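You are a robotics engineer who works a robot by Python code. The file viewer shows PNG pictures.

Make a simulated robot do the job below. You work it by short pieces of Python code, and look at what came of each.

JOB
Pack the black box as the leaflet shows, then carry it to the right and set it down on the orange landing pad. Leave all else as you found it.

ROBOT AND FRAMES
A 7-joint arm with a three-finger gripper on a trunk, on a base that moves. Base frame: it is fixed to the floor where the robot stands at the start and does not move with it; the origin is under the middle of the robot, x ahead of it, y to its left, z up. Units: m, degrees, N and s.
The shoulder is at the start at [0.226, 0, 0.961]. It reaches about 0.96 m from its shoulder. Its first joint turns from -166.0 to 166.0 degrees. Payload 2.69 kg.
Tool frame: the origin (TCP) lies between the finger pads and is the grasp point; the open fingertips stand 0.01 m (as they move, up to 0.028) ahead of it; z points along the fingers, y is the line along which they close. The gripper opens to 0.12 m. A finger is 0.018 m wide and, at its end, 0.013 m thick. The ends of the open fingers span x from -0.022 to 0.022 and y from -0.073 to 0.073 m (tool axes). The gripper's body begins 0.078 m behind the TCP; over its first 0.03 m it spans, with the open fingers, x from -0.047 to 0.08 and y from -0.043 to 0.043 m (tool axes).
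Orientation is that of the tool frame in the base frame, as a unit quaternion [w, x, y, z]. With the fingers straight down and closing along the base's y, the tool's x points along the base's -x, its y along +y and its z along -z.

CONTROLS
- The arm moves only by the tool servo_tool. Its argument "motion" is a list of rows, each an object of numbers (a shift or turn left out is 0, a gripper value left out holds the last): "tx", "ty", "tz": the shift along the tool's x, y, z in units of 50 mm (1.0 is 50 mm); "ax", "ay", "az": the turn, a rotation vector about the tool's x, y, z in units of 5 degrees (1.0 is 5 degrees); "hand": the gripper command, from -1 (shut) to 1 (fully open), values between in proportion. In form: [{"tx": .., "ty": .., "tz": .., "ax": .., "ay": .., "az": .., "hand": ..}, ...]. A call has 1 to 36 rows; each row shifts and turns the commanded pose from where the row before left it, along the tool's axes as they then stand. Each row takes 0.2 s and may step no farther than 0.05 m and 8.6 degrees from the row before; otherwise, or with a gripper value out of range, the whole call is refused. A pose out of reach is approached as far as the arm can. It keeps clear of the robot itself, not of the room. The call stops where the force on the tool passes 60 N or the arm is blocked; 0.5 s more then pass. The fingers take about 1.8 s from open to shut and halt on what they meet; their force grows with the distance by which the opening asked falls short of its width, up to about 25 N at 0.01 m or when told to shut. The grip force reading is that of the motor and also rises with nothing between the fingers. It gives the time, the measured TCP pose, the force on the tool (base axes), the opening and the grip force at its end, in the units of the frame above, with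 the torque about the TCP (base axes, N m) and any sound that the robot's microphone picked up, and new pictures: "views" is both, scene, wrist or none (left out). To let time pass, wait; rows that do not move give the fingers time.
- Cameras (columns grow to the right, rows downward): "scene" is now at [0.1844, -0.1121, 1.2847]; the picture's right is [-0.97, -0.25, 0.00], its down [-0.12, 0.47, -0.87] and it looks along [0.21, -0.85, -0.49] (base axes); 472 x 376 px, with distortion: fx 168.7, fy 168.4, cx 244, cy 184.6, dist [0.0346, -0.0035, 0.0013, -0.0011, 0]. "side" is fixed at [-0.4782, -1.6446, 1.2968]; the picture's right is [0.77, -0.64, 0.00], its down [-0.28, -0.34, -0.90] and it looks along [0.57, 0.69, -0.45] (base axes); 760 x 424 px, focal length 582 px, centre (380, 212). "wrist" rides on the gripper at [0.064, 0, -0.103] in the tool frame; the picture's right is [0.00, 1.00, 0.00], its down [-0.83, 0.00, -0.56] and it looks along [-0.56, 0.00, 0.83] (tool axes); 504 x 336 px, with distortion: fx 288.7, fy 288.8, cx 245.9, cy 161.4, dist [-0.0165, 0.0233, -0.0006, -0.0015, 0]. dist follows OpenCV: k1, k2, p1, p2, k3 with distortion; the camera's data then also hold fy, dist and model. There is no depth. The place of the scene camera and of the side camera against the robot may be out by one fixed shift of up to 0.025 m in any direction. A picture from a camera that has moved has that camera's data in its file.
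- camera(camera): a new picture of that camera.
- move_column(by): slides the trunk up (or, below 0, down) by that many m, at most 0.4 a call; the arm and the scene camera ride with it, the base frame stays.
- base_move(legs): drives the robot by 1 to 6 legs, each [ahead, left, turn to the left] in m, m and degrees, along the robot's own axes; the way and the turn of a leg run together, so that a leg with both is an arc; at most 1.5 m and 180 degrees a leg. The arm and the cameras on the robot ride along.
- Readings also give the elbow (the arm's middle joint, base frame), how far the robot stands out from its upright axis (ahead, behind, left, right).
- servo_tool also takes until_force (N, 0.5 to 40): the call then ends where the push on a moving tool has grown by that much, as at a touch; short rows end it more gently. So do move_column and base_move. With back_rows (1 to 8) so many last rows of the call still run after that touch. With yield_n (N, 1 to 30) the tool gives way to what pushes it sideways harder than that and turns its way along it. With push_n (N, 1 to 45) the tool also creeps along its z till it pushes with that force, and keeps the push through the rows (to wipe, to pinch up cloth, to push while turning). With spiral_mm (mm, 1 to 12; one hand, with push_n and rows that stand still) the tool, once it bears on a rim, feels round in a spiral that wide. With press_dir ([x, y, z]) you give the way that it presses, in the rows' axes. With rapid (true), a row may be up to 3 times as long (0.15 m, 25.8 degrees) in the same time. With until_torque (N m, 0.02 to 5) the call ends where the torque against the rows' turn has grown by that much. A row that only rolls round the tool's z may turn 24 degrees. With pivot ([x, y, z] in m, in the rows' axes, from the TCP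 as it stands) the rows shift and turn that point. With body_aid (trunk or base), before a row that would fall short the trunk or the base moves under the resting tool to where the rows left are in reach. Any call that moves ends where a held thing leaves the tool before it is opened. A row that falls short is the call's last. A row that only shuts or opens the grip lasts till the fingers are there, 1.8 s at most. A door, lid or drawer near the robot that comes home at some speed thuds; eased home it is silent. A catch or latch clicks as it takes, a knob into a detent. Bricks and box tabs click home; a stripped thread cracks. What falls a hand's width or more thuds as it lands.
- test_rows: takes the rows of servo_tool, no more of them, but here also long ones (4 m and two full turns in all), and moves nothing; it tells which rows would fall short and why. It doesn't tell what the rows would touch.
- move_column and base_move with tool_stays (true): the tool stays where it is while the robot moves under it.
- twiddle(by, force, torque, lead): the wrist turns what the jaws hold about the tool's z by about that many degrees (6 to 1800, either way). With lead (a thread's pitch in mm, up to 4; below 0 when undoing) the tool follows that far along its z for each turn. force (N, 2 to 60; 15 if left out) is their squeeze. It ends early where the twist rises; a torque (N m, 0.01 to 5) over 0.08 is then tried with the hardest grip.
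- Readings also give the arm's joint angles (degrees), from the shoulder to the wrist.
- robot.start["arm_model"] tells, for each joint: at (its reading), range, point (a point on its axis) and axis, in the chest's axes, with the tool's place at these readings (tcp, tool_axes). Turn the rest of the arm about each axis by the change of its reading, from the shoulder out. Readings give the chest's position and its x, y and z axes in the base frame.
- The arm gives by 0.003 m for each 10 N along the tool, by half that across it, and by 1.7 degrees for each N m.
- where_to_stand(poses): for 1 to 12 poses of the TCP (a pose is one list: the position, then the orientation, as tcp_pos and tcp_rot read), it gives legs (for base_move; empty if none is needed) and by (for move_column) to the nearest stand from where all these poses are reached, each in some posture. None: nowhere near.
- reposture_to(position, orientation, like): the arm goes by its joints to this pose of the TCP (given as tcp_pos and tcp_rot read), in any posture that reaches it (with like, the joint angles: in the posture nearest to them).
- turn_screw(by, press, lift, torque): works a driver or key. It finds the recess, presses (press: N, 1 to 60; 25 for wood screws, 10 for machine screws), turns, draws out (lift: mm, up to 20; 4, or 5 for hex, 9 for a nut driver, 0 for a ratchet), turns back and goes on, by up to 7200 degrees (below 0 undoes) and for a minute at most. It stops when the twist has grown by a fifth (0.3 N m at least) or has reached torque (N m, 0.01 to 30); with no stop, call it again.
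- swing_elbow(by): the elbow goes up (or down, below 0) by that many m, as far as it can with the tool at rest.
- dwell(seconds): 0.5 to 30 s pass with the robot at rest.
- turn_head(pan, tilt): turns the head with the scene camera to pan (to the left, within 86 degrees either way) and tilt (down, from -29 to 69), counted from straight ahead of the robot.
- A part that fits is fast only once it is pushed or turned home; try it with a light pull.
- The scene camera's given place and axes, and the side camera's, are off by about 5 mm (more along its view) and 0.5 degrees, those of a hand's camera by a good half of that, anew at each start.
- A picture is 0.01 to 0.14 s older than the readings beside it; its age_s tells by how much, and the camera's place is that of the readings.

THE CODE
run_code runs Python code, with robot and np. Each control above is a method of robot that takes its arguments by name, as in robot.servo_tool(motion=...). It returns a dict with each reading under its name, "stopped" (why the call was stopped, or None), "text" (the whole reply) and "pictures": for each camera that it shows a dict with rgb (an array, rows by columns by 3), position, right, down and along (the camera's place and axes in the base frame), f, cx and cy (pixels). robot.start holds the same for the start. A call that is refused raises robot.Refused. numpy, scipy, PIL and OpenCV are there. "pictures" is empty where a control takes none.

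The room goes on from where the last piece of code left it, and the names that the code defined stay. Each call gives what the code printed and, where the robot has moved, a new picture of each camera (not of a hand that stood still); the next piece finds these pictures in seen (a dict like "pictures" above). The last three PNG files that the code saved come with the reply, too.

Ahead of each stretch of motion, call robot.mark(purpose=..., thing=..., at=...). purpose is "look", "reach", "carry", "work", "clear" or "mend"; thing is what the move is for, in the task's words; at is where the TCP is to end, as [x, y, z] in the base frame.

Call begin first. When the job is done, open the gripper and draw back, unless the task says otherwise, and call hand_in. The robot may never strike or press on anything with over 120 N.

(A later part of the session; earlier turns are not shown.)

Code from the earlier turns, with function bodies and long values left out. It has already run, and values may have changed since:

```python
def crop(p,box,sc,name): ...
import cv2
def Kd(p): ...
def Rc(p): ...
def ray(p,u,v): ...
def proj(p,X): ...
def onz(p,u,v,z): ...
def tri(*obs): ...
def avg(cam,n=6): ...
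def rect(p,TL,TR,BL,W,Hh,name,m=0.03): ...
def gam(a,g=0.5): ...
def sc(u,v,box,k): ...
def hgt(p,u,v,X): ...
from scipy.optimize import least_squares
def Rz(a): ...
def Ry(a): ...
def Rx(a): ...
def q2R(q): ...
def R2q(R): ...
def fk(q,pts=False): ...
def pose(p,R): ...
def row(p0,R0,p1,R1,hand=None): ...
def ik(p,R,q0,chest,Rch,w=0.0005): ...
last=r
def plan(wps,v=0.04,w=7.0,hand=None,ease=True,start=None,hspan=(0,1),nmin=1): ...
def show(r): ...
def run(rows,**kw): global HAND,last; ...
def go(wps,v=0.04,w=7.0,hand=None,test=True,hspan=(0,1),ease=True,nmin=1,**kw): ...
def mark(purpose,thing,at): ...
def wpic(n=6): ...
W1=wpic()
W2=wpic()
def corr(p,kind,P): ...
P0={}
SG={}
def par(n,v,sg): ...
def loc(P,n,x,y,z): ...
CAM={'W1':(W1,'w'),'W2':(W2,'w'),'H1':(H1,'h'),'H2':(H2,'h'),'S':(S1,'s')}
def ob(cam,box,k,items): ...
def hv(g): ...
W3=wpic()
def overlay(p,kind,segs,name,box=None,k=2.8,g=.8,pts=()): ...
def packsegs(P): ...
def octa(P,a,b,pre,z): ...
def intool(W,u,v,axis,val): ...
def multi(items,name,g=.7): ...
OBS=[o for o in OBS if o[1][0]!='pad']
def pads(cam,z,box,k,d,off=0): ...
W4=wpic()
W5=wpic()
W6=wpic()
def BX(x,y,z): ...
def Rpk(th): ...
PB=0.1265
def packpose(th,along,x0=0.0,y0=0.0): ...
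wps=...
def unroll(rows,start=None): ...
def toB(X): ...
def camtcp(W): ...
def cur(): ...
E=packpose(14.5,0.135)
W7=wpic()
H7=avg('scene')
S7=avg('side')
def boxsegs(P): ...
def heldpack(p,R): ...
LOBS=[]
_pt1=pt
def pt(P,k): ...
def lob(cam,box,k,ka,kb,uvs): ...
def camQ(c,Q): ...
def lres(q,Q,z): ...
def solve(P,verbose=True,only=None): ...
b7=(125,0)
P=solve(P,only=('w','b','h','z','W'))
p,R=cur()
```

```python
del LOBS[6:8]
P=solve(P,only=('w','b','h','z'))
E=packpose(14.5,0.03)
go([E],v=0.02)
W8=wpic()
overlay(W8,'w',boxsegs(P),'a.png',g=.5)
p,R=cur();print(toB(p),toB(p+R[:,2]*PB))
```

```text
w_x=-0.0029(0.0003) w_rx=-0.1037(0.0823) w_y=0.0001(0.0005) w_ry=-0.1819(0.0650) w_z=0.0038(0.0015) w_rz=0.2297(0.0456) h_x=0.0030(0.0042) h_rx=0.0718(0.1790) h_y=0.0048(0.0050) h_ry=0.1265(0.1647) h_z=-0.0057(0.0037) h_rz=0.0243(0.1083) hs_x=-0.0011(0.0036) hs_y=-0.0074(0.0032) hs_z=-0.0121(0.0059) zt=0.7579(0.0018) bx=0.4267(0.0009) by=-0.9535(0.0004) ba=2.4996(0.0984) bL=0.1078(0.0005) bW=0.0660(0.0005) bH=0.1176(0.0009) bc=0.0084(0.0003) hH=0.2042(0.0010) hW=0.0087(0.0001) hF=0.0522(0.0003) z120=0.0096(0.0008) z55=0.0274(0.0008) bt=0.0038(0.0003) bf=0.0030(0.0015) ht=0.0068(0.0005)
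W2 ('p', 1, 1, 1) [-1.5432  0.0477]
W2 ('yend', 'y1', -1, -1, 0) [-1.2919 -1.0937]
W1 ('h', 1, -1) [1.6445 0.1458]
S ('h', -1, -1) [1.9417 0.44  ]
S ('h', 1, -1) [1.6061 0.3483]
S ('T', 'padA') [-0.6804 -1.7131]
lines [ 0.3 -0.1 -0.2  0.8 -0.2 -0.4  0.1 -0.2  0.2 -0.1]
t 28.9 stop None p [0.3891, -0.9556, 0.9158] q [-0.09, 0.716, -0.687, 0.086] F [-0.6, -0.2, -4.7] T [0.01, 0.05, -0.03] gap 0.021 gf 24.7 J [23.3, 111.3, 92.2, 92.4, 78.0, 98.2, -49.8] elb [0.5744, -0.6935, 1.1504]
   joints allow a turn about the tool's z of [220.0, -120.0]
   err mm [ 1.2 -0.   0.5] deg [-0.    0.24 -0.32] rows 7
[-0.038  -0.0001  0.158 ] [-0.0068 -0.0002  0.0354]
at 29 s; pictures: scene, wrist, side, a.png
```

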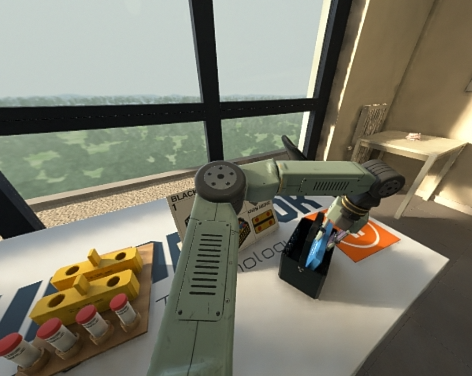

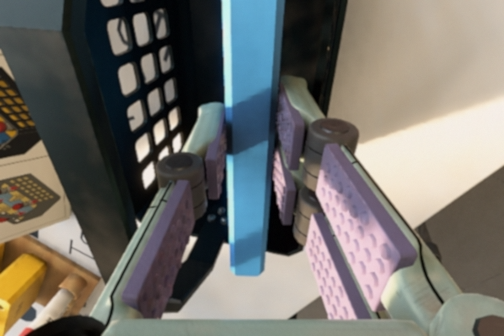

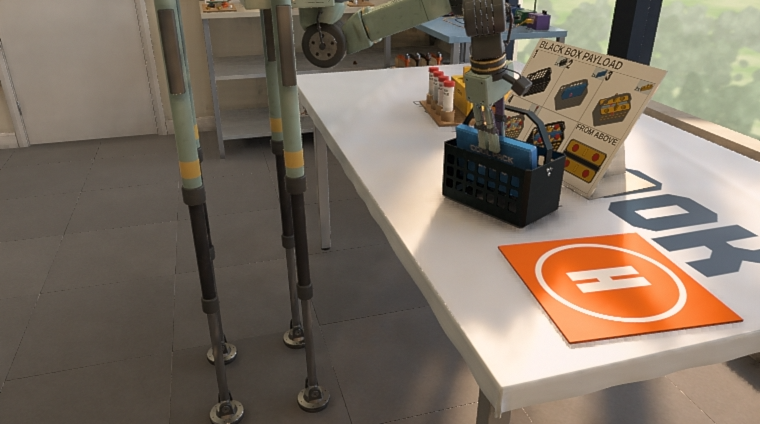

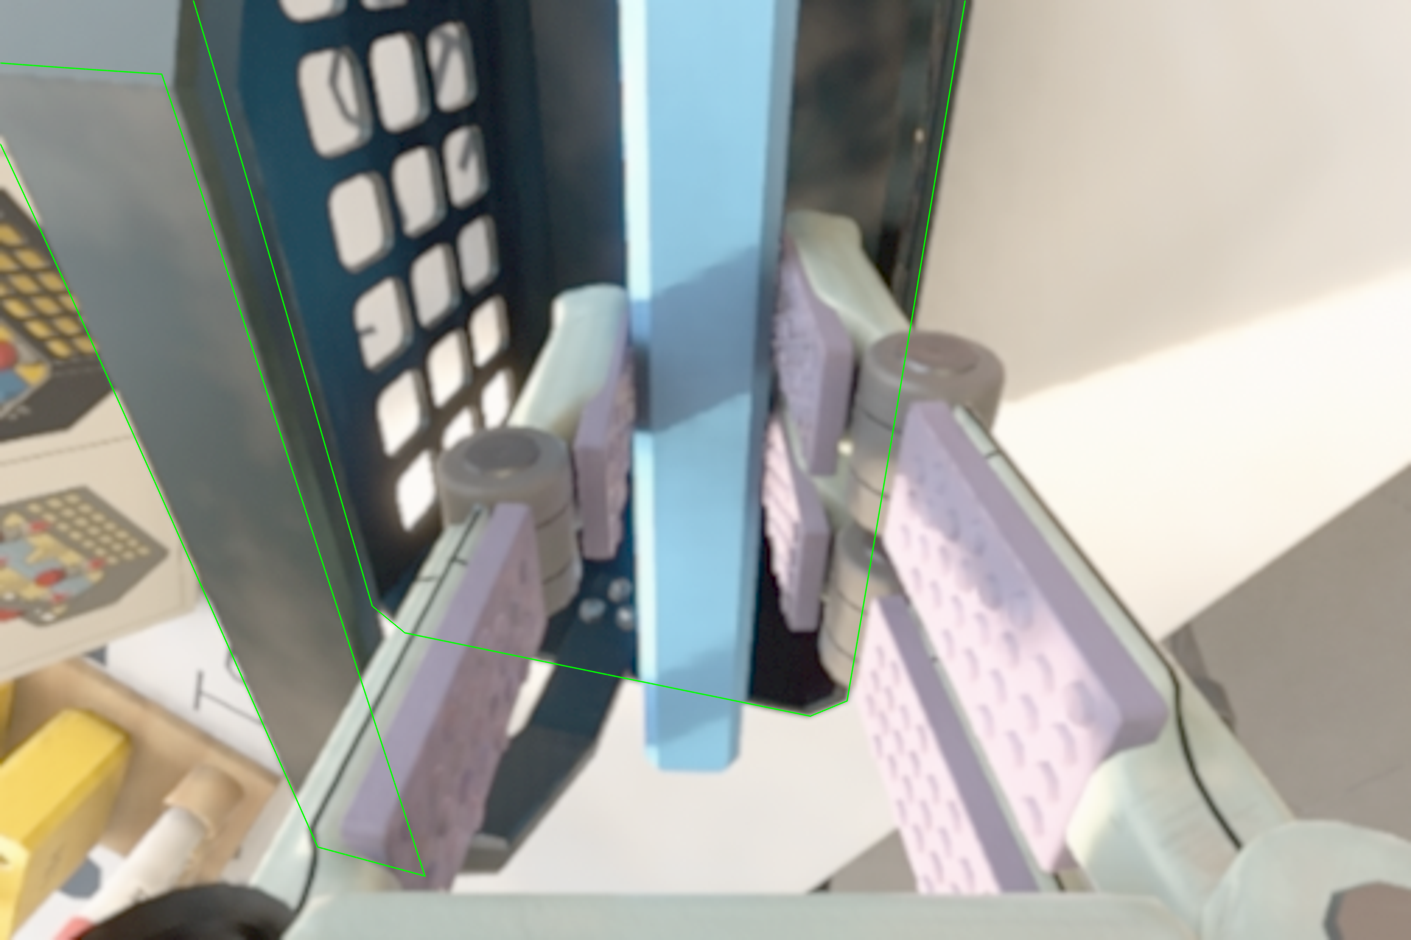

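```python
CAM['W8']=(W8,'w')
for a in 'xyz': par('W8_d'+a,0,.0003)
b0=(0,0)
ob('W8',b0,2.8,[(('h',-1,-1),(172,84)),(('bend',-1,1,1),(812,716))])
lob('W8',b0,2.8,('h',1,-1),('h',1,1),[(10,185),(283,775)])
lob('W8',b0,2.8,('h',-1,-1),('h',-1,1),[(355,660)])
lob('W8',b0,2.8,('bside',-1,-1,1),('bside',-1,1,1),[(973,0),(917,310)])
P=solve(P,only=('w','b','h','z','W8'))
overlay(W8,'w',boxsegs(P),'a.png',box=(240,0,380,130),k=8,g=.45)
p,R=cur();print(toB(p),toB(p+R[:,2]*PB))
# pack top edges in the tool frame
for uv in[(647,0),(773,0),(662,765),(727,765)]:
    print(intool(W8,*sc(*uv,b0,2.8),2,0.009))
print(Rz(P['ba']).T@R)
```

```text
w_x=-0.0030(0.0003) w_rx=-0.0610(0.0721) w_y=-0.0000(0.0005) w_ry=-0.1831(0.0627) w_z=0.0037(0.0011) w_rz=0.2074(0.0432) h_x=0.0032(0.0042) h_rx=0.0889(0.1755) h_y=0.0043(0.0049) h_ry=0.1391(0.1635) h_z=-0.0050(0.0036) h_rz=0.0081(0.1046) hs_x=-0.0021(0.0035) hs_y=-0.0071(0.0032) hs_z=-0.0114(0.0057) zt=0.7590(0.0013) bx=0.4259(0.0005) by=-0.9534(0.0004) ba=2.4238(0.0918) bL=0.1074(0.0004) bW=0.0656(0.0004) bH=0.1171(0.0008) bc=0.0084(0.0003) hH=0.2041(0.0010) hW=0.0089(0.0001) hF=0.0519(0.0003) z120=0.0097(0.0008) z55=0.0275(0.0007) bt=0.0039(0.0003) bf=0.0030(0.0015) ht=0.0063(0.0004) W8_dx=0.0002(0.0003) W8_dy=0.0001(0.0003) W8_dz=-0.0001(0.0003)
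W2 ('p', 1, 1, 1) [-1.5471  0.0278]
W2 ('yend', 'y1', -1, -1, 0) [-1.3024 -1.1503]
W1 ('h', 1, -1) [1.727  0.4573]
S ('h', -1, -1) [1.7671 0.3081]
S ('h', 1, -1) [1.573  0.1672]
S ('T', 'padA') [-0.6526 -1.8419]
lines [ 0.  -0.5  0.2  1.1 -0.1 -0.3  0.2 -0.3  0.3 -0.1  0.8 -0.2  0.3 -0.5
  0.3]
[-0.0372 -0.0002  0.1569] [-0.006  -0.0003  0.0343]
[ 0.0535 -0.0079  0.009 ]
[0.0537 0.007  0.009 ]
[-0.0926 -0.0075  0.009 ]
[-0.0925  0.0067  0.009 ]
[[-0.0043 -0.9692  0.2464]
 [-1.      0.0042 -0.001 ]
 [-0.0001 -0.2464 -0.9692]]
at 29 s; pictures: a.png
```

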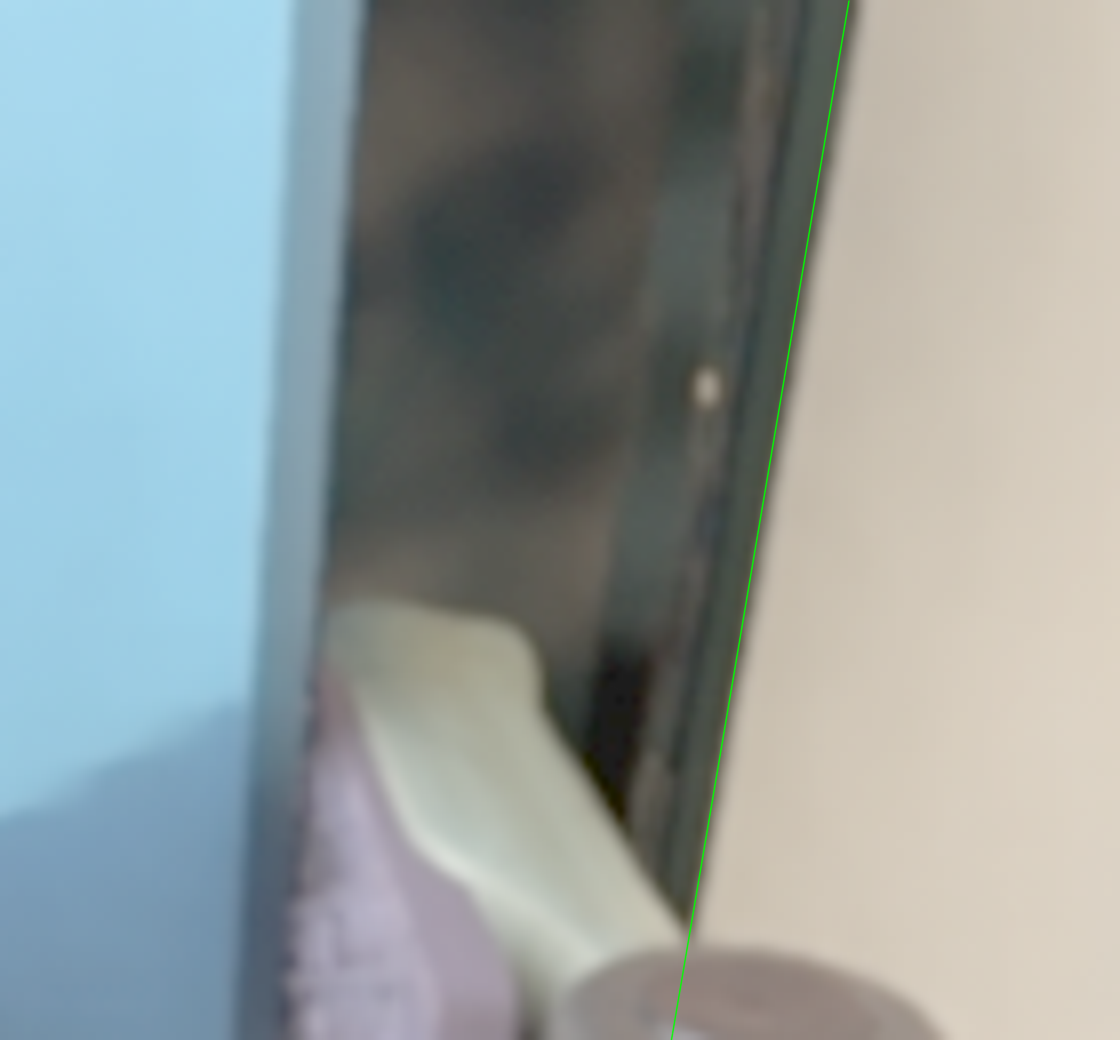

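```python
E=packpose(14.5,0.012);E2=packpose(14.5,-0.006)
go([E,E2],v=0.004,ease=False,until_force=2.5)
run([{},{},{}])
W9=wpic();H9=avg('scene');S9=avg('side')
overlay(W9,'w',boxsegs(P),'a.png',g=.5)
p,R=cur();print(toB(p),toB(p+R[:,2]*PB));print(Rz(P['ba']).T@R)
```

```text
t 31.2 stop None p [0.3961, -0.9559, 0.8802] q [-0.093, 0.718, -0.683, 0.09] F [0.4, 0.3, -4.2] T [0.01, 0.06, 0.0] gap 0.021 gf 25.0 J [22.9, 109.0, 95.0, 93.9, 80.7, 95.6, -51.1] elb [0.582, -0.6948, 1.135]
   joints allow a turn about the tool's z of [220.0, -120.0]
   err mm [ 1.5 -1.4 -0.3] deg [-0.07 -0.33  0.36] rows 9
t 31.8 stop None p [0.3959, -0.956, 0.8805] q [-0.094, 0.718, -0.683, 0.091] F [0.5, -0.6, -4.3] T [0.0, 0.06, 0.02] gap 0.021 gf 24.9 J [22.9, 109.0, 94.9, 93.9, 80.7, 95.6, -51.1] elb [0.5818, -0.6992, 1.1337]
   mean force [-0.23, -0.11, -4.61]
   joints allow a turn about the tool's z of [220.0, -120.0]
[-0.0289 -0.0014  0.1228] [ 0.0035 -0.0015  0.0005]
[[ 0.0059 -0.9666  0.2561]
 [-1.     -0.0061 -0.0001]
 [ 0.0016 -0.2561 -0.9666]]
at 32 s; pictures: scene, wrist, side, a.png
```

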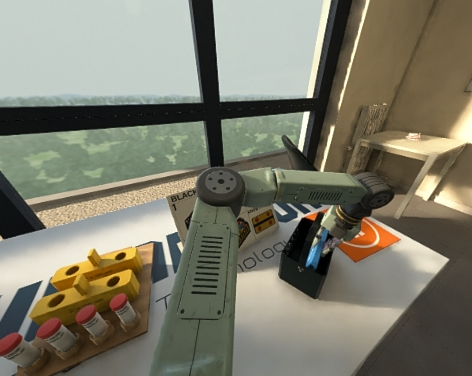

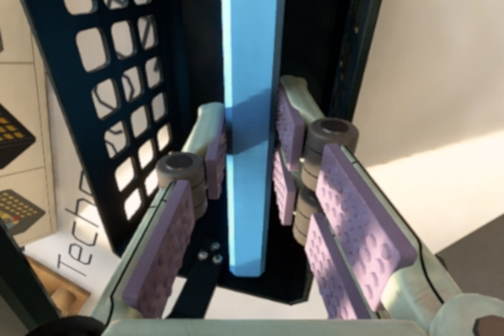

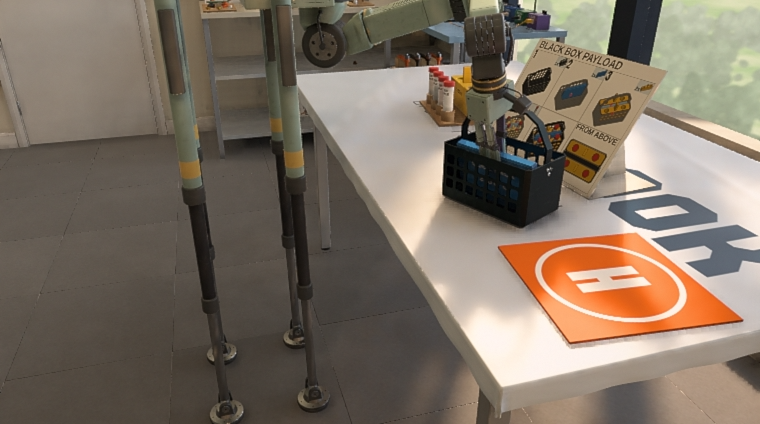

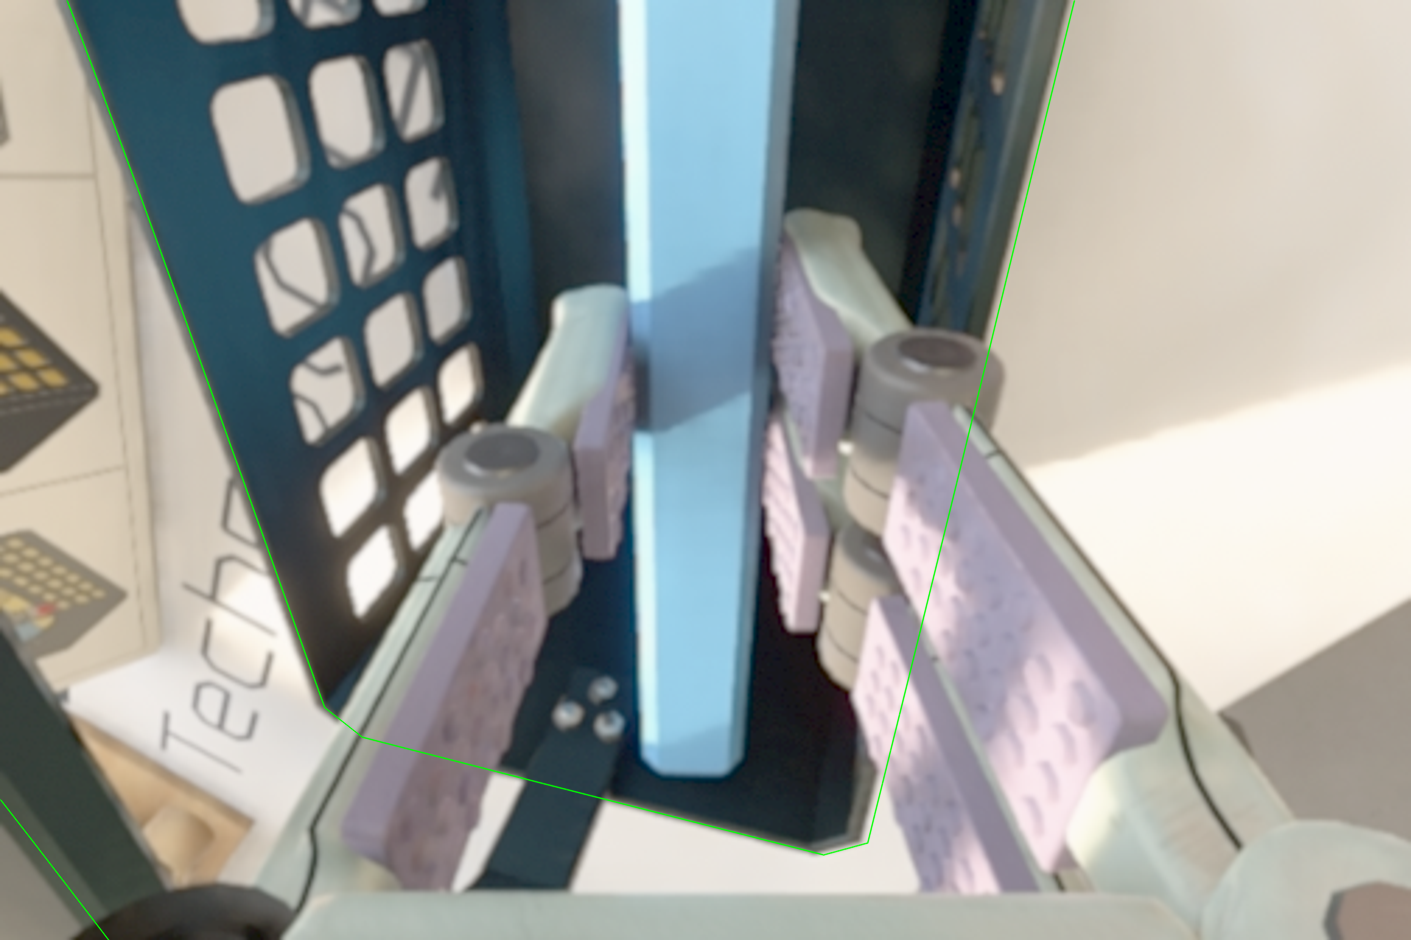

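```python
PB=0.123
R=Rpk(14.5)
a=BX(0,0,0.004)-R[:,2]*PB
print(a-cur()[0])
go([(a,R),(a-[0,0,0.008],R)],v=0.0015,ease=False,until_force=2.5)
W10=wpic()
overlay(W10,'w',boxsegs(P),'a.png',g=.5)
p,R=cur();print(toB(p),toB(p+R[:,2]*PB));print(Rz(P['ba']).T@R)
print(last['text'])
```

```text
[-0.0019  0.0014  0.0003]
t 33.6 stop stopped in row 6: the force on the tool changed by as much as was asked; the commanded pose now lies on the row's line, as far along as the tool got p [0.3934, -0.9538, 0.8771] q [-0.094, 0.718, -0.683, 0.091] F [0.2, -0.3, -2.6] T [0.0, 0.06, 0.0] gap 0.021 gf 24.7 J [23.1, 108.8, 95.1, 94.3, 80.8, 95.4, -51.6] elb [0.5811, -0.697, 1.1327]
   joints allow a turn about the tool's z of [220.0, -120.0]
   stopped in row 6 the force on the tool changed by as much as was asked; the commanded pose now lies on the row's line, as far along as the tool got
   err mm [-0.5  1.4  4.8] deg [ 0.05 -0.25  0.32] rows 7
[-0.0312  0.0015  0.1199] [0.0001 0.0017 0.0009]
[[ 0.0056 -0.967   0.2547]
 [-1.     -0.0053  0.002 ]
 [-0.0006 -0.2547 -0.967 ]]
time_s: 33.6
tcp_pos: [0.3934, -0.9538, 0.8771]
tcp_rot: [-0.094, 0.718, -0.683, 0.091]
wrist_force: [0.2, -0.3, -2.6]
torque: [0.0, 0.06, 0.0]
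finger_gap: 0.021
grasp_force: 24.7
joint angles: [23.1, 108.8, 95.1, 94.3, 80.8, 95.4, -51.6]
elbow: [0.5811, -0.697, 1.1327]
joints allow a turn about the tool's z of: [220.0, -120.0]
trunk travel left (down, up): [-0.597, 0.016]
robot x, y, heading: [0.1668, -0.3329, -23.3]
stands out: [0.601, 0.306, 0.306, 0.575]
chest position: [0.2788, -0.3841, 1.0206]
chest axes: [[0.9189, -0.3945, -0.0001], [0.3945, 0.9189, 0.0001], [0.0001, -0.0002, 1.0]]
head pan, tilt: [-30.0, 30.0]
stopped in row 6: the force on the tool changed by as much as was asked; the commanded pose now lies on the row's line, as far along as the tool got
at 34 s; pictures: scene, wrist, side, a.png
```

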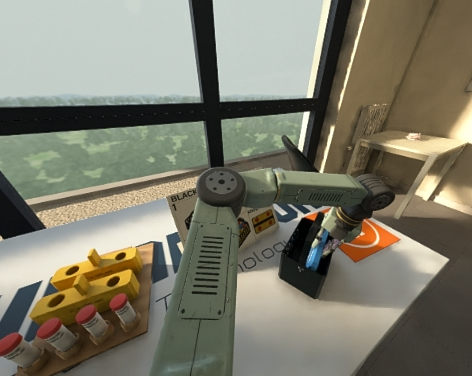

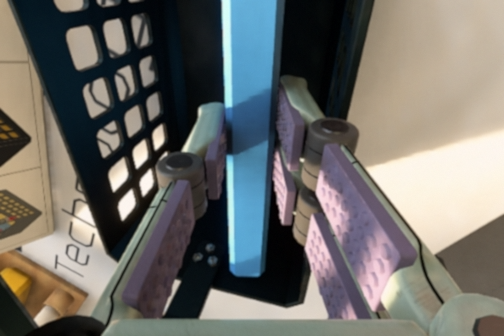

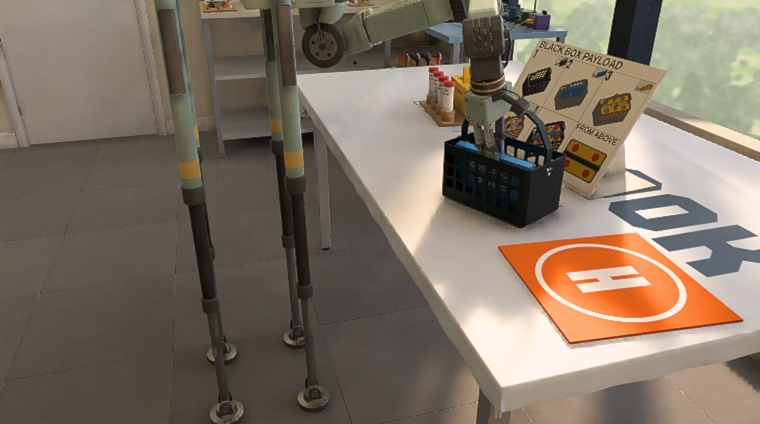

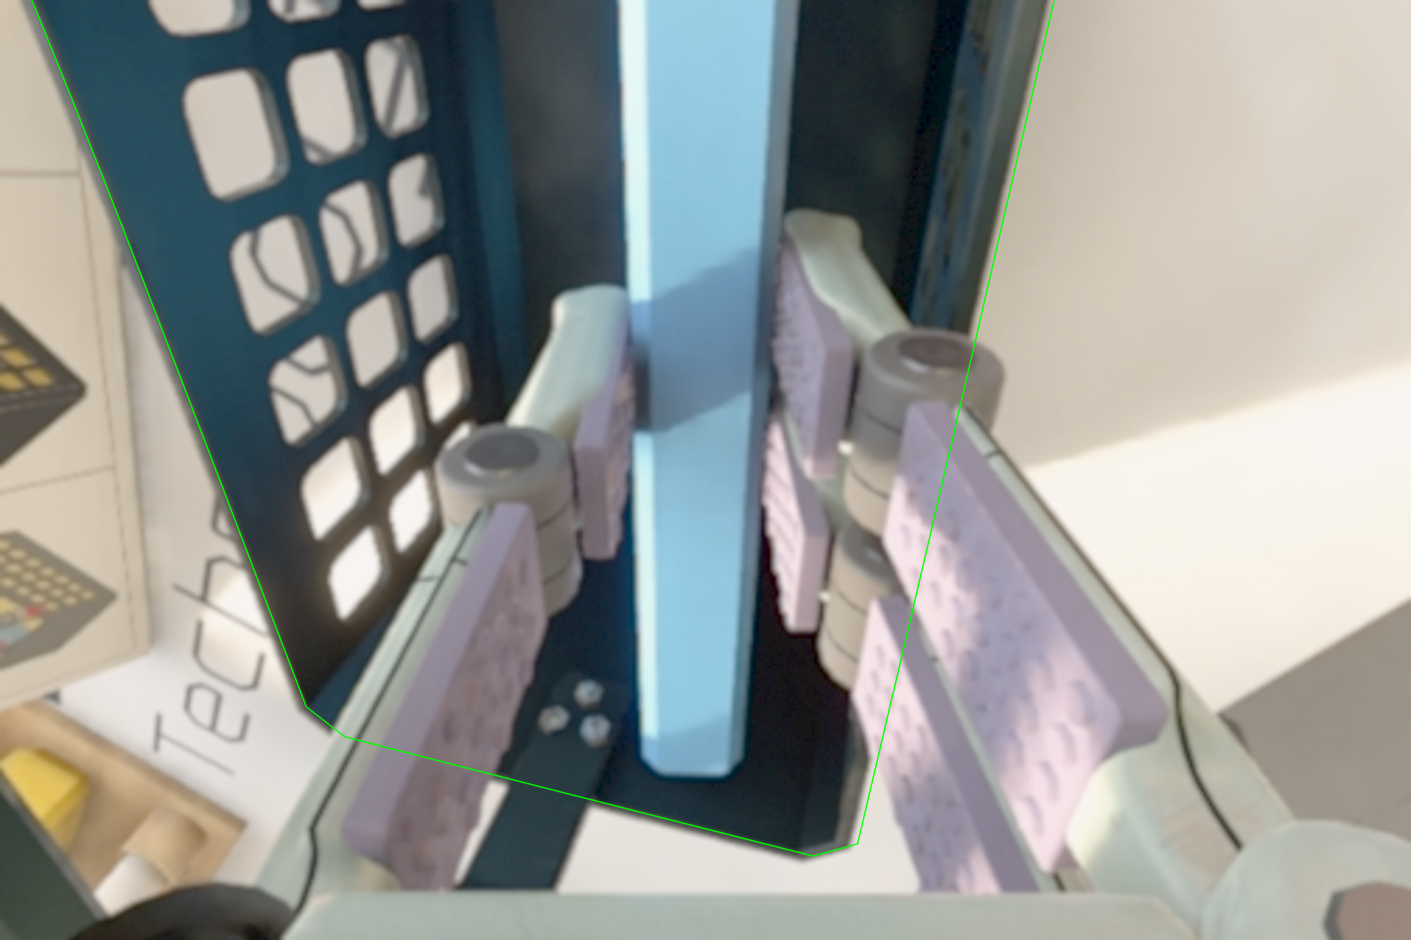

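```python
p,R=cur();yb=toB(p)[1]
piv=np.array([-0.0086,-0.0014])
def upr(th,phi,g,back=0):
    t=np.radians(th);C=piv+0.096*np.array([-np.sin(t),np.cos(t)])+0.002*np.array([-np.cos(t),-np.sin(t)])-[back,0]
    R=Rpk(phi);return BX(C[0],yb,C[1])-0.027*R[:,2]-g/2*R[:,1],R
print(toB(upr(14.75,14.75,0.022)[0]),toB(p))
wps=[upr(14.75*(1-f),14.75+19.25*f,0.022+0.012*f,0.001*f) for f in(.25,.5,.75,1)]
for w_ in wps: print(toB(w_[0]), w_[1].T@(BX(-.009,yb,.199)-w_[0]), w_[1].T@(BX(-.0626,yb,.117)-w_[0]))
mark('carry','blue cool pack',wps[-1][0])
run([{'hand':hv(0.027)}])
go(wps,v=0.004,w=2.5,hand=hv(0.034),hspan=(0,0.7))
W11=wpic();H11=avg('scene')
overlay(W11,'w',boxsegs(P),'a.png',g=.5)
crop(gam(H11['rgb'],.5),(270,170,400,305),8,'b.png')
```

```text
[-0.0312  0.0015  0.1198] [-0.0312  0.0015  0.1199]
[-0.0265  0.0015  0.1221] [-0.     -0.0422 -0.0666] [-0.      0.0357 -0.0073]
[-0.0218  0.0015  0.1239] [ 0.     -0.0426 -0.0631] [ 0.      0.04   -0.0105]
[-0.0172  0.0015  0.1254] [ 0.     -0.043  -0.0603] [-0.      0.0438 -0.0148]
[-0.0126  0.0015  0.1265] [ 0.     -0.0435 -0.0581] [ 0.      0.0468 -0.0201]
t 34.2 stop None p [0.3933, -0.9538, 0.8772] q [-0.088, 0.718, -0.685, 0.088] F [-0.4, 0.5, -0.3] T [-0.01, -0.01, 0.02] gap 0.0269 gf 0.0 J [22.7, 108.7, 94.9, 94.5, 80.8, 95.0, -51.6] elb [0.5815, -0.6947, 1.1334]
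   mean force [-0.05, 0.01, -0.95]
   joints allow a turn about the tool's z of [220.0, -120.0]
t 36.3 stop None p [0.4131, -0.9526, 0.8839] q [-0.215, 0.689, -0.662, 0.2] F [0.1, 0.3, 0.4] T [0.03, 0.04, 0.0] gap 0.0338 gf 0.1 J [31.2, 113.0, 104.0, 93.0, 86.6, 104.0, -54.0] elb [0.5364, -0.7166, 1.1524]
   joints allow a turn about the tool's z of [220.0, -120.0]
   err mm [ 1.   0.5 -1.7] deg [0.43 0.09 0.01] rows 9
at 36 s; pictures: scene, wrist, side, a.png, b.png
```

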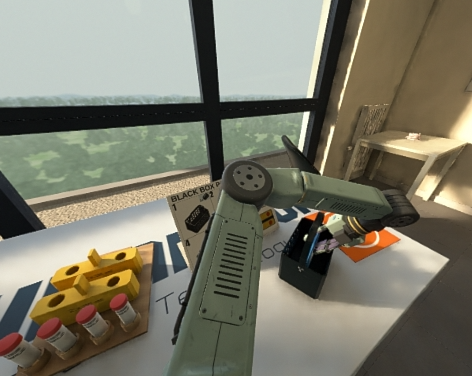

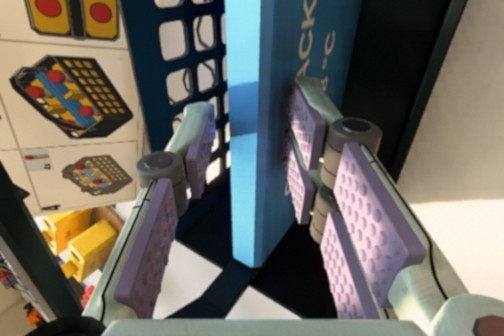

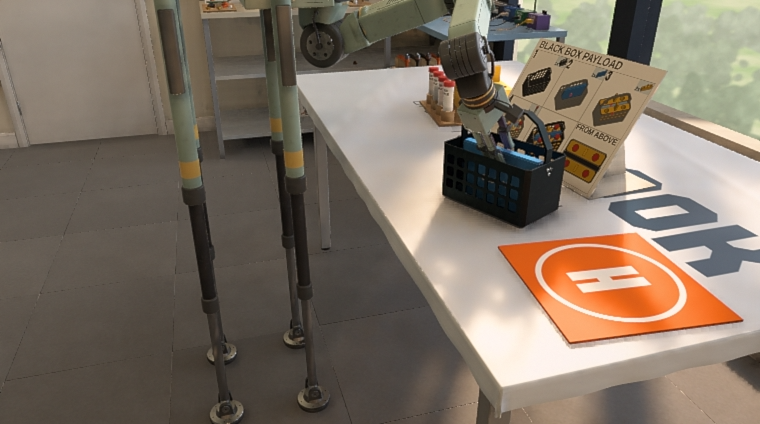

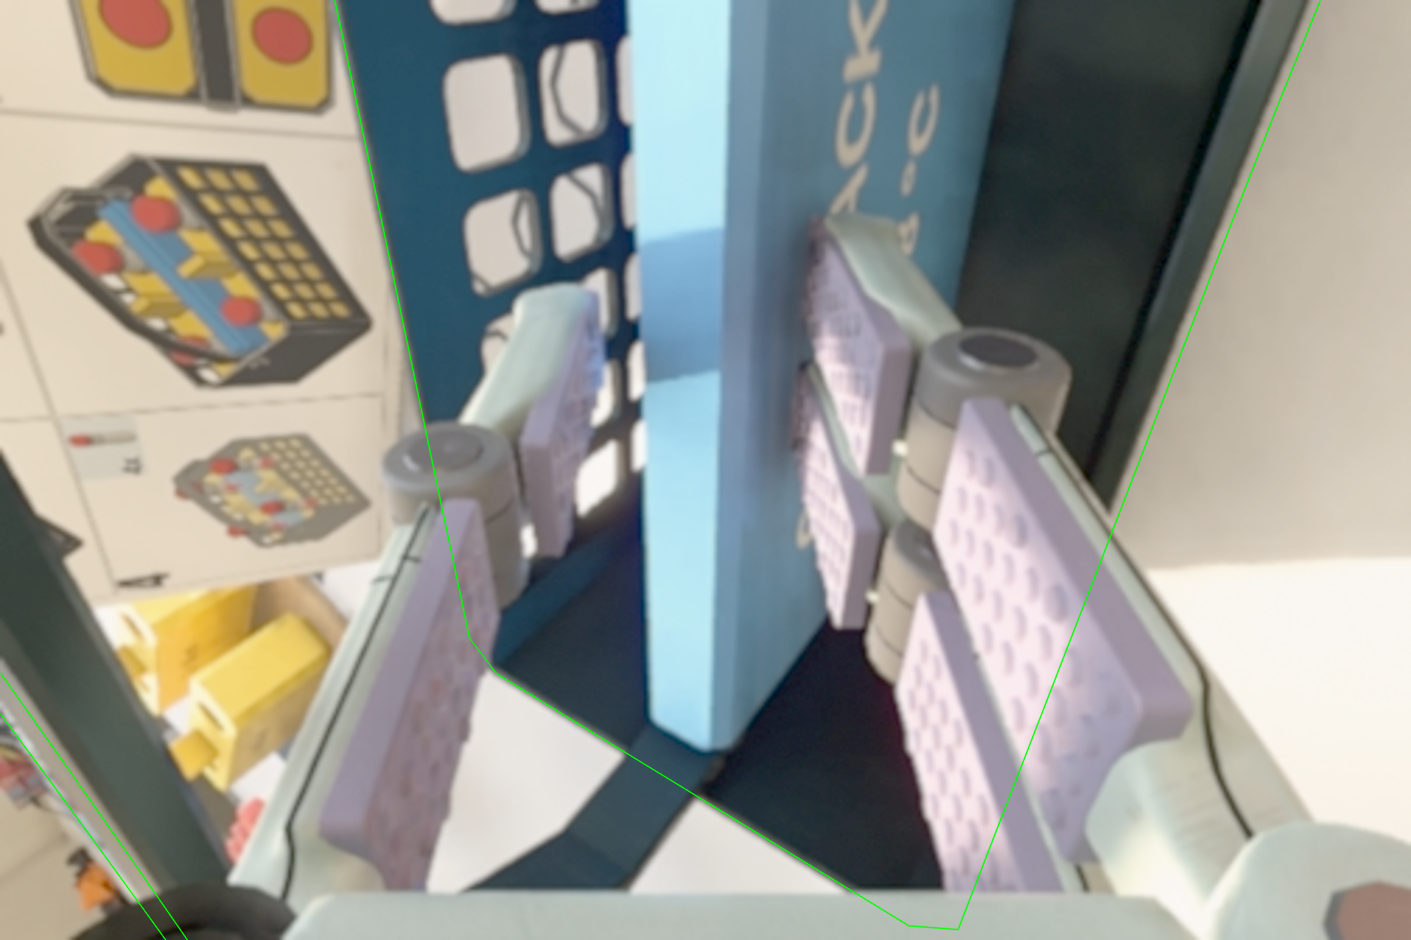

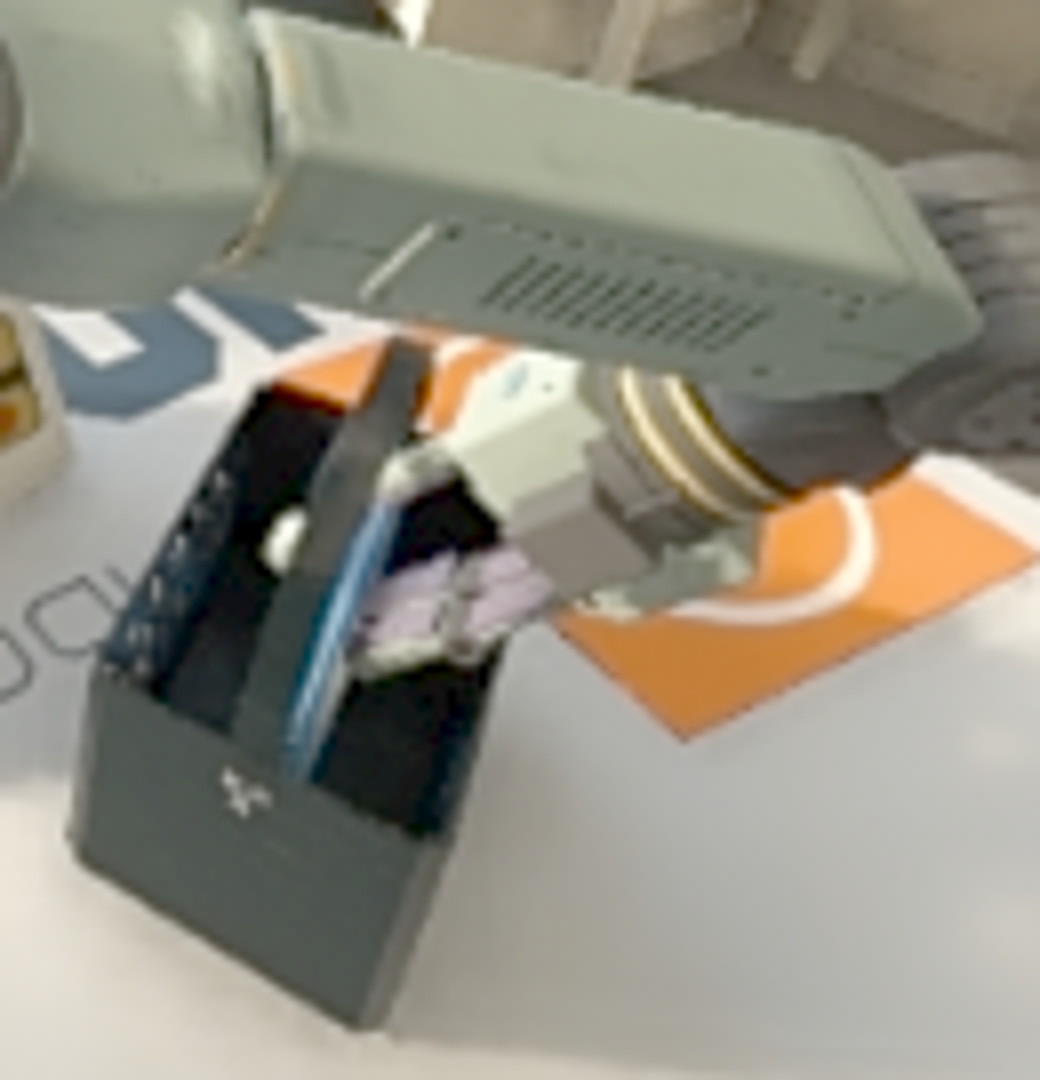

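```python
def edgepts(W,pa,pb,n=6,hw=3.0,pol=0,k=2.8,box=(0,0),wid=3):
    "refine points on the line pa-pb (given in enlarged pixels) to the strongest colour step"
    a=np.array(sc(*pa,box,k));b=np.array(sc(*pb,box,k));d=(b-a)/np.linalg.norm(b-a);nn=np.array([-d[1],d[0]])
    im=W['rgb'].astype(np.float32);o=[]
    ss=np.arange(-hw-1,hw+1.01,0.1)
    for t in np.linspace(0.04,0.96,n):
        c=a+(b-a)*t;g=c+ss[:,None,None]*nn+np.arange(-wid,wid+1)[None,:,None]*d
        pr=cv2.remap(im,g[...,0].astype(np.float32),g[...,1].astype(np.float32),cv2.INTER_CUBIC,borderMode=cv2.BORDER_REPLICATE).mean(1)
        gr=np.linalg.norm(pr[20:]-pr[:-20],axis=1);i=gr.argmax();o.append(c+ss[10+i]*nn)
    return o
def ledge(cam,ka,kb,pa,pb,n=3,hw=2.0,k=2.8,box=(0,0)):
    for uv in edgepts(CAM[cam][0],pa,pb,n,hw,k=k,box=box): LOBS.append((cam,ka,kb,tuple(uv)))
def addcam(n,W,sg=.0006):
    CAM[n]=(W,'w')
    for a in 'xyz': par(n+'_d'+a,0,sg)
addcam('W11',W11);addcam('W10',W10)
FAR=(('bside',1,-1,1),('bside',1,1,1));NEAR=(('bside',-1,-1,1),('bside',-1,1,1));ENDL=(('bend',1,1,1),('bend',-1,1,1));ENDR=(('bend',1,-1,1),('bend',-1,-1,1))
ledge('W11',*FAR,(334,0),(420,410));ledge('W11',*NEAR,(1309,0),(1118,505));ledge('W11',*ENDL,(505,678),(615,745),2);ledge('W11',*ENDL,(705,800),(840,882),2)
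ledge('W10',*FAR,(28,0),(295,685));ledge('W10',*NEAR,(1050,0),(975,325));ledge('W10',*ENDL,(595,804),(800,857))
par('qx',0,.01);par('qa',0,.03);par('qt',0,.1);par('qH',.117,.01);par('qf',.0072,.0003)
def PK(x,y,dz): return lambda P: loc(P,'b',P['qx']+x*(P['qf']/.0072 if dz==0 else 1)+P['qa']*y+P['qt']*dz,y,P['qH']+dz)
ledge('W11',PK(.0072,-.09,0),PK(.0072,.09,0),(626,0),(650,700))
ledge('W11',PK(-.0072,-.09,0),PK(-.0072,.09,0),(728,0),(711,730))
ledge('W11',PK(-.011,-.09,-.0038),PK(-.011,.09,-.0038),(768,0),(757,200),2)
ledge('W11',PK(-.011,-.09,-.111),PK(-.011,.09,-.111),(1014,0),(960,310))
P=solve(P,only=('w','b','h','z','q','W1'))
```

```text
w_x=-0.0029(0.0003) w_rx=-0.0897(0.0655) w_y=0.0002(0.0004) w_ry=-0.2041(0.0578) w_z=0.0036(0.0011) w_rz=0.2263(0.0426) h_x=0.0029(0.0042) h_rx=0.0946(0.1746) h_y=0.0043(0.0049) h_ry=0.1595(0.1630) h_z=-0.0051(0.0036) h_rz=0.0209(0.1035) hs_x=-0.0026(0.0035) hs_y=-0.0075(0.0032) hs_z=-0.0112(0.0057) zt=0.7594(0.0013) bx=0.4257(0.0004) by=-0.9533(0.0004) ba=2.3621(0.0816) bL=0.1074(0.0004) bW=0.0653(0.0003) bH=0.1173(0.0008) bc=0.0083(0.0003) hH=0.2042(0.0009) hW=0.0089(0.0001) hF=0.0519(0.0003) z120=0.0093(0.0007) z55=0.0273(0.0007) bt=0.0038(0.0004) bf=0.0030(0.0015) ht=0.0064(0.0005) W1_dx=-0.0001(0.0003) W1_dy=0.0000(0.0003) W1_dz=0.0006(0.0004) W11_dx=-0.0005(0.0003) W11_dy=-0.0004(0.0005) W11_dz=0.0000(0.0004) W10_dx=-0.0006(0.0003) W10_dy=-0.0004(0.0005) W10_dz=-0.0011(0.0004) qx=0.0005(0.0009) qa=-0.0040(0.0019) qt=0.0167(0.0047) qH=0.1132(0.0016) qf=0.0079(0.0001)
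W2 ('p', 1, 1, 1) [-1.5881  0.0433]
W2 ('yend', 'y1', -1, -1, 0) [-1.3074 -1.112 ]
W1 ('h', 1, -1) [1.5759 0.3487]
S ('h', -1, -1) [1.7513 0.3104]
S ('h', 1, -1) [1.5415 0.1743]
S ('T', 'padA') [-0.6569 -1.8541]
lines [ 0.1 -0.6  0.3  0.9 -0.2 -0.5  0.2 -0.4  0.4 -0.2  1.  -0.3  0.2 -0.5
  0.2 -1.6  0.6  0.1 -0.3  0.1  0.3  0.1  0.   0.   0.  -0.3  0.2  0.3
 -0.1 -0.   0.2 -0.   0.   0.1 -0.7  2.2 -0.   0.  -0.1 -0.1  0.   0.1
  0.1  0.1 -0.3]
at 36 s; pictures: none, as the robot has not moved
```

```python
p,R=cur();R=Rpk(34)
E=(p-R[:,2]*0.105,R)
mark('clear','blue cool pack',E[0])
go([(p-R[:,2]*0.03,R),E],v=0.018)
W12=wpic();H12=avg('scene')
def pksegs(P): return [(PK(x,-.09,dz)(P),PK(x,.09,dz)(P)) for x,dz in((.0072,0),(-.0072,0),(-.011,-.0038),(.011,-.0038))]
overlay(W12,'w',boxsegs(P)+pksegs(P),'a.png',g=.5)
crop(gam(H12['rgb'],.5),(270,170,400,305),8,'b.png')
```

```text
t 38.1 stop None p [0.3551, -0.955, 0.9718] q [-0.209, 0.69, -0.661, 0.206] F [-0.5, 0.0, -0.7] T [0.01, -0.02, 0.0] gap 0.0338 gf 0.1 J [38.1, 118.6, 99.2, 86.1, 80.7, 111.6, -53.1] elb [0.492, -0.7211, 1.1874]
   joints allow a turn about the tool's z of [220.0, -120.0]
   err mm [-0.8  1.2  1.2] deg [-0.29 -0.08  0.07] rows 7
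at 38 s; pictures: scene, wrist, side, a.png, b.png
```

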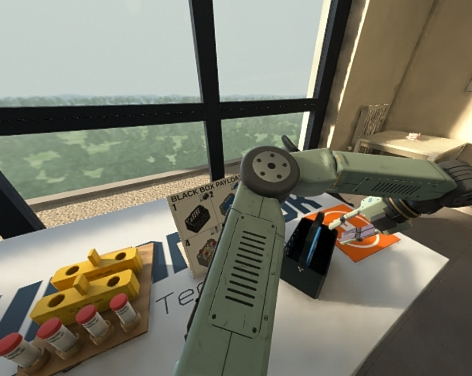

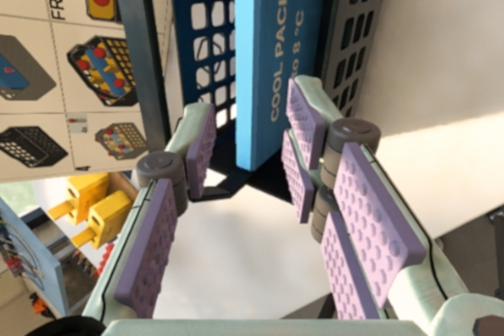

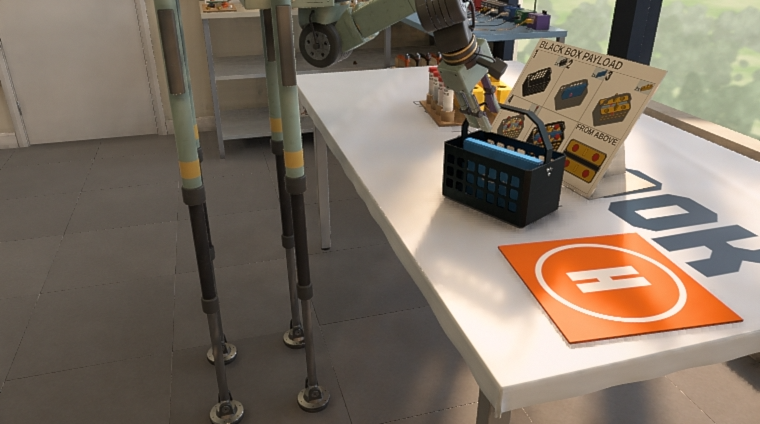

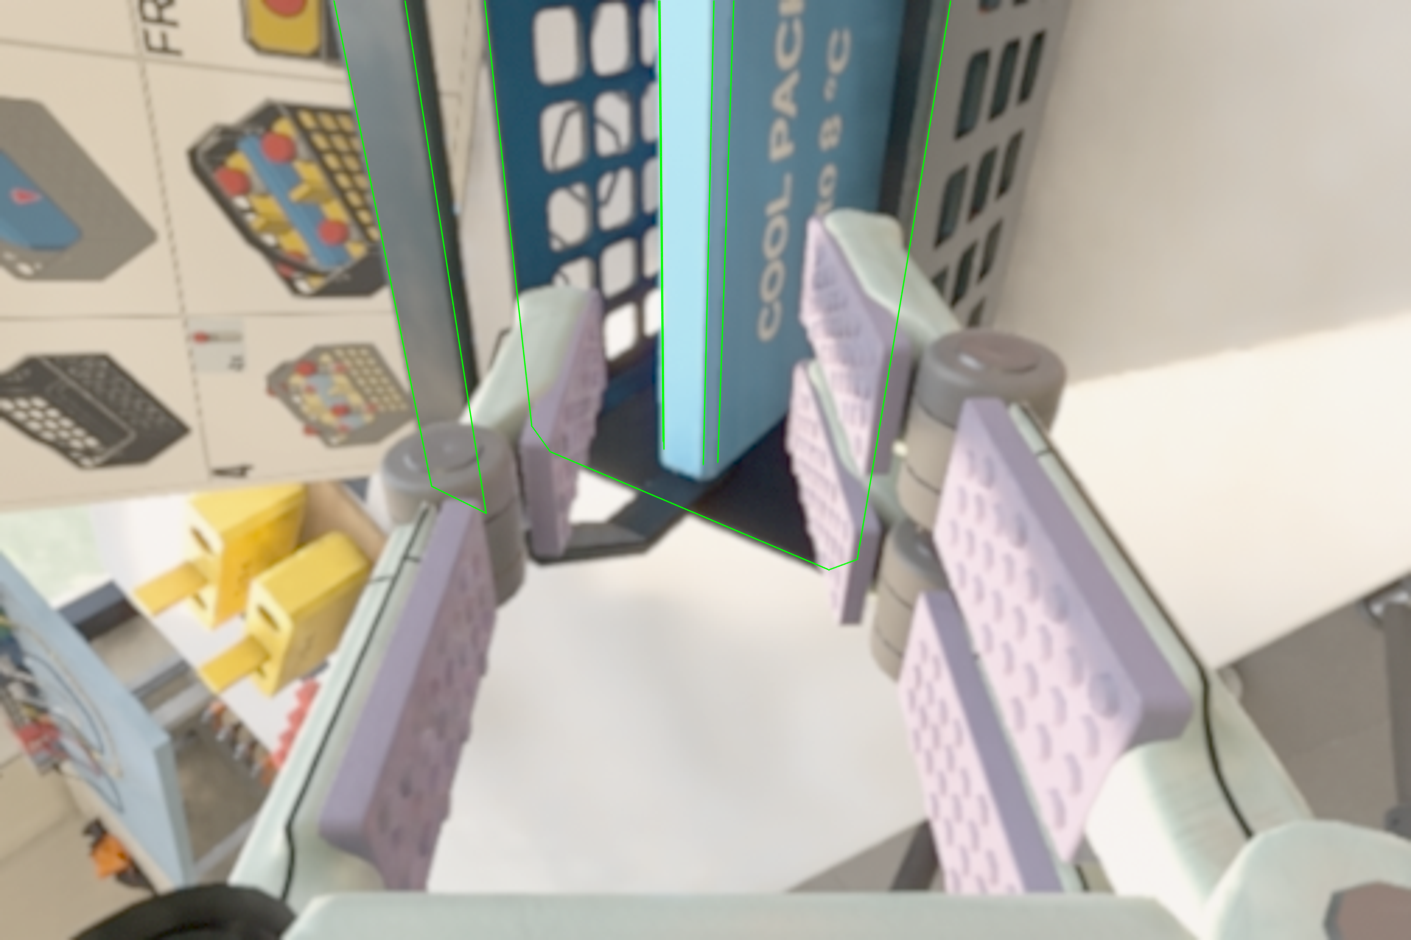

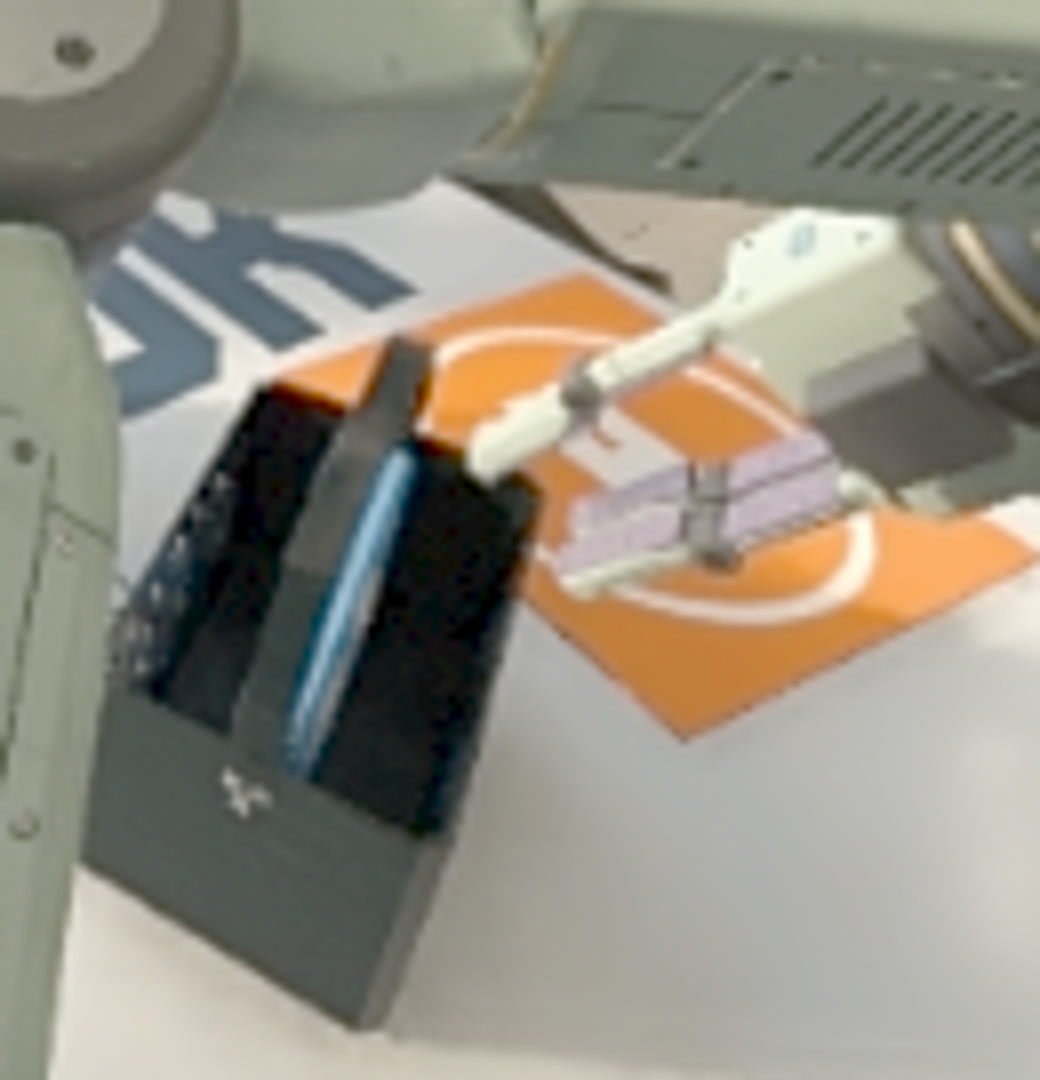

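```python
S12=avg('side',10)
overlay(S12,'s',boxsegs(P)+pksegs(P),'a.png',box=(435,95,575,185),k=10,g=.55)
crop(gam(S12['rgb'],.55),(435,95,575,185),10,'b.png')
```

```text
at 38 s; pictures: a.png, b.png
```

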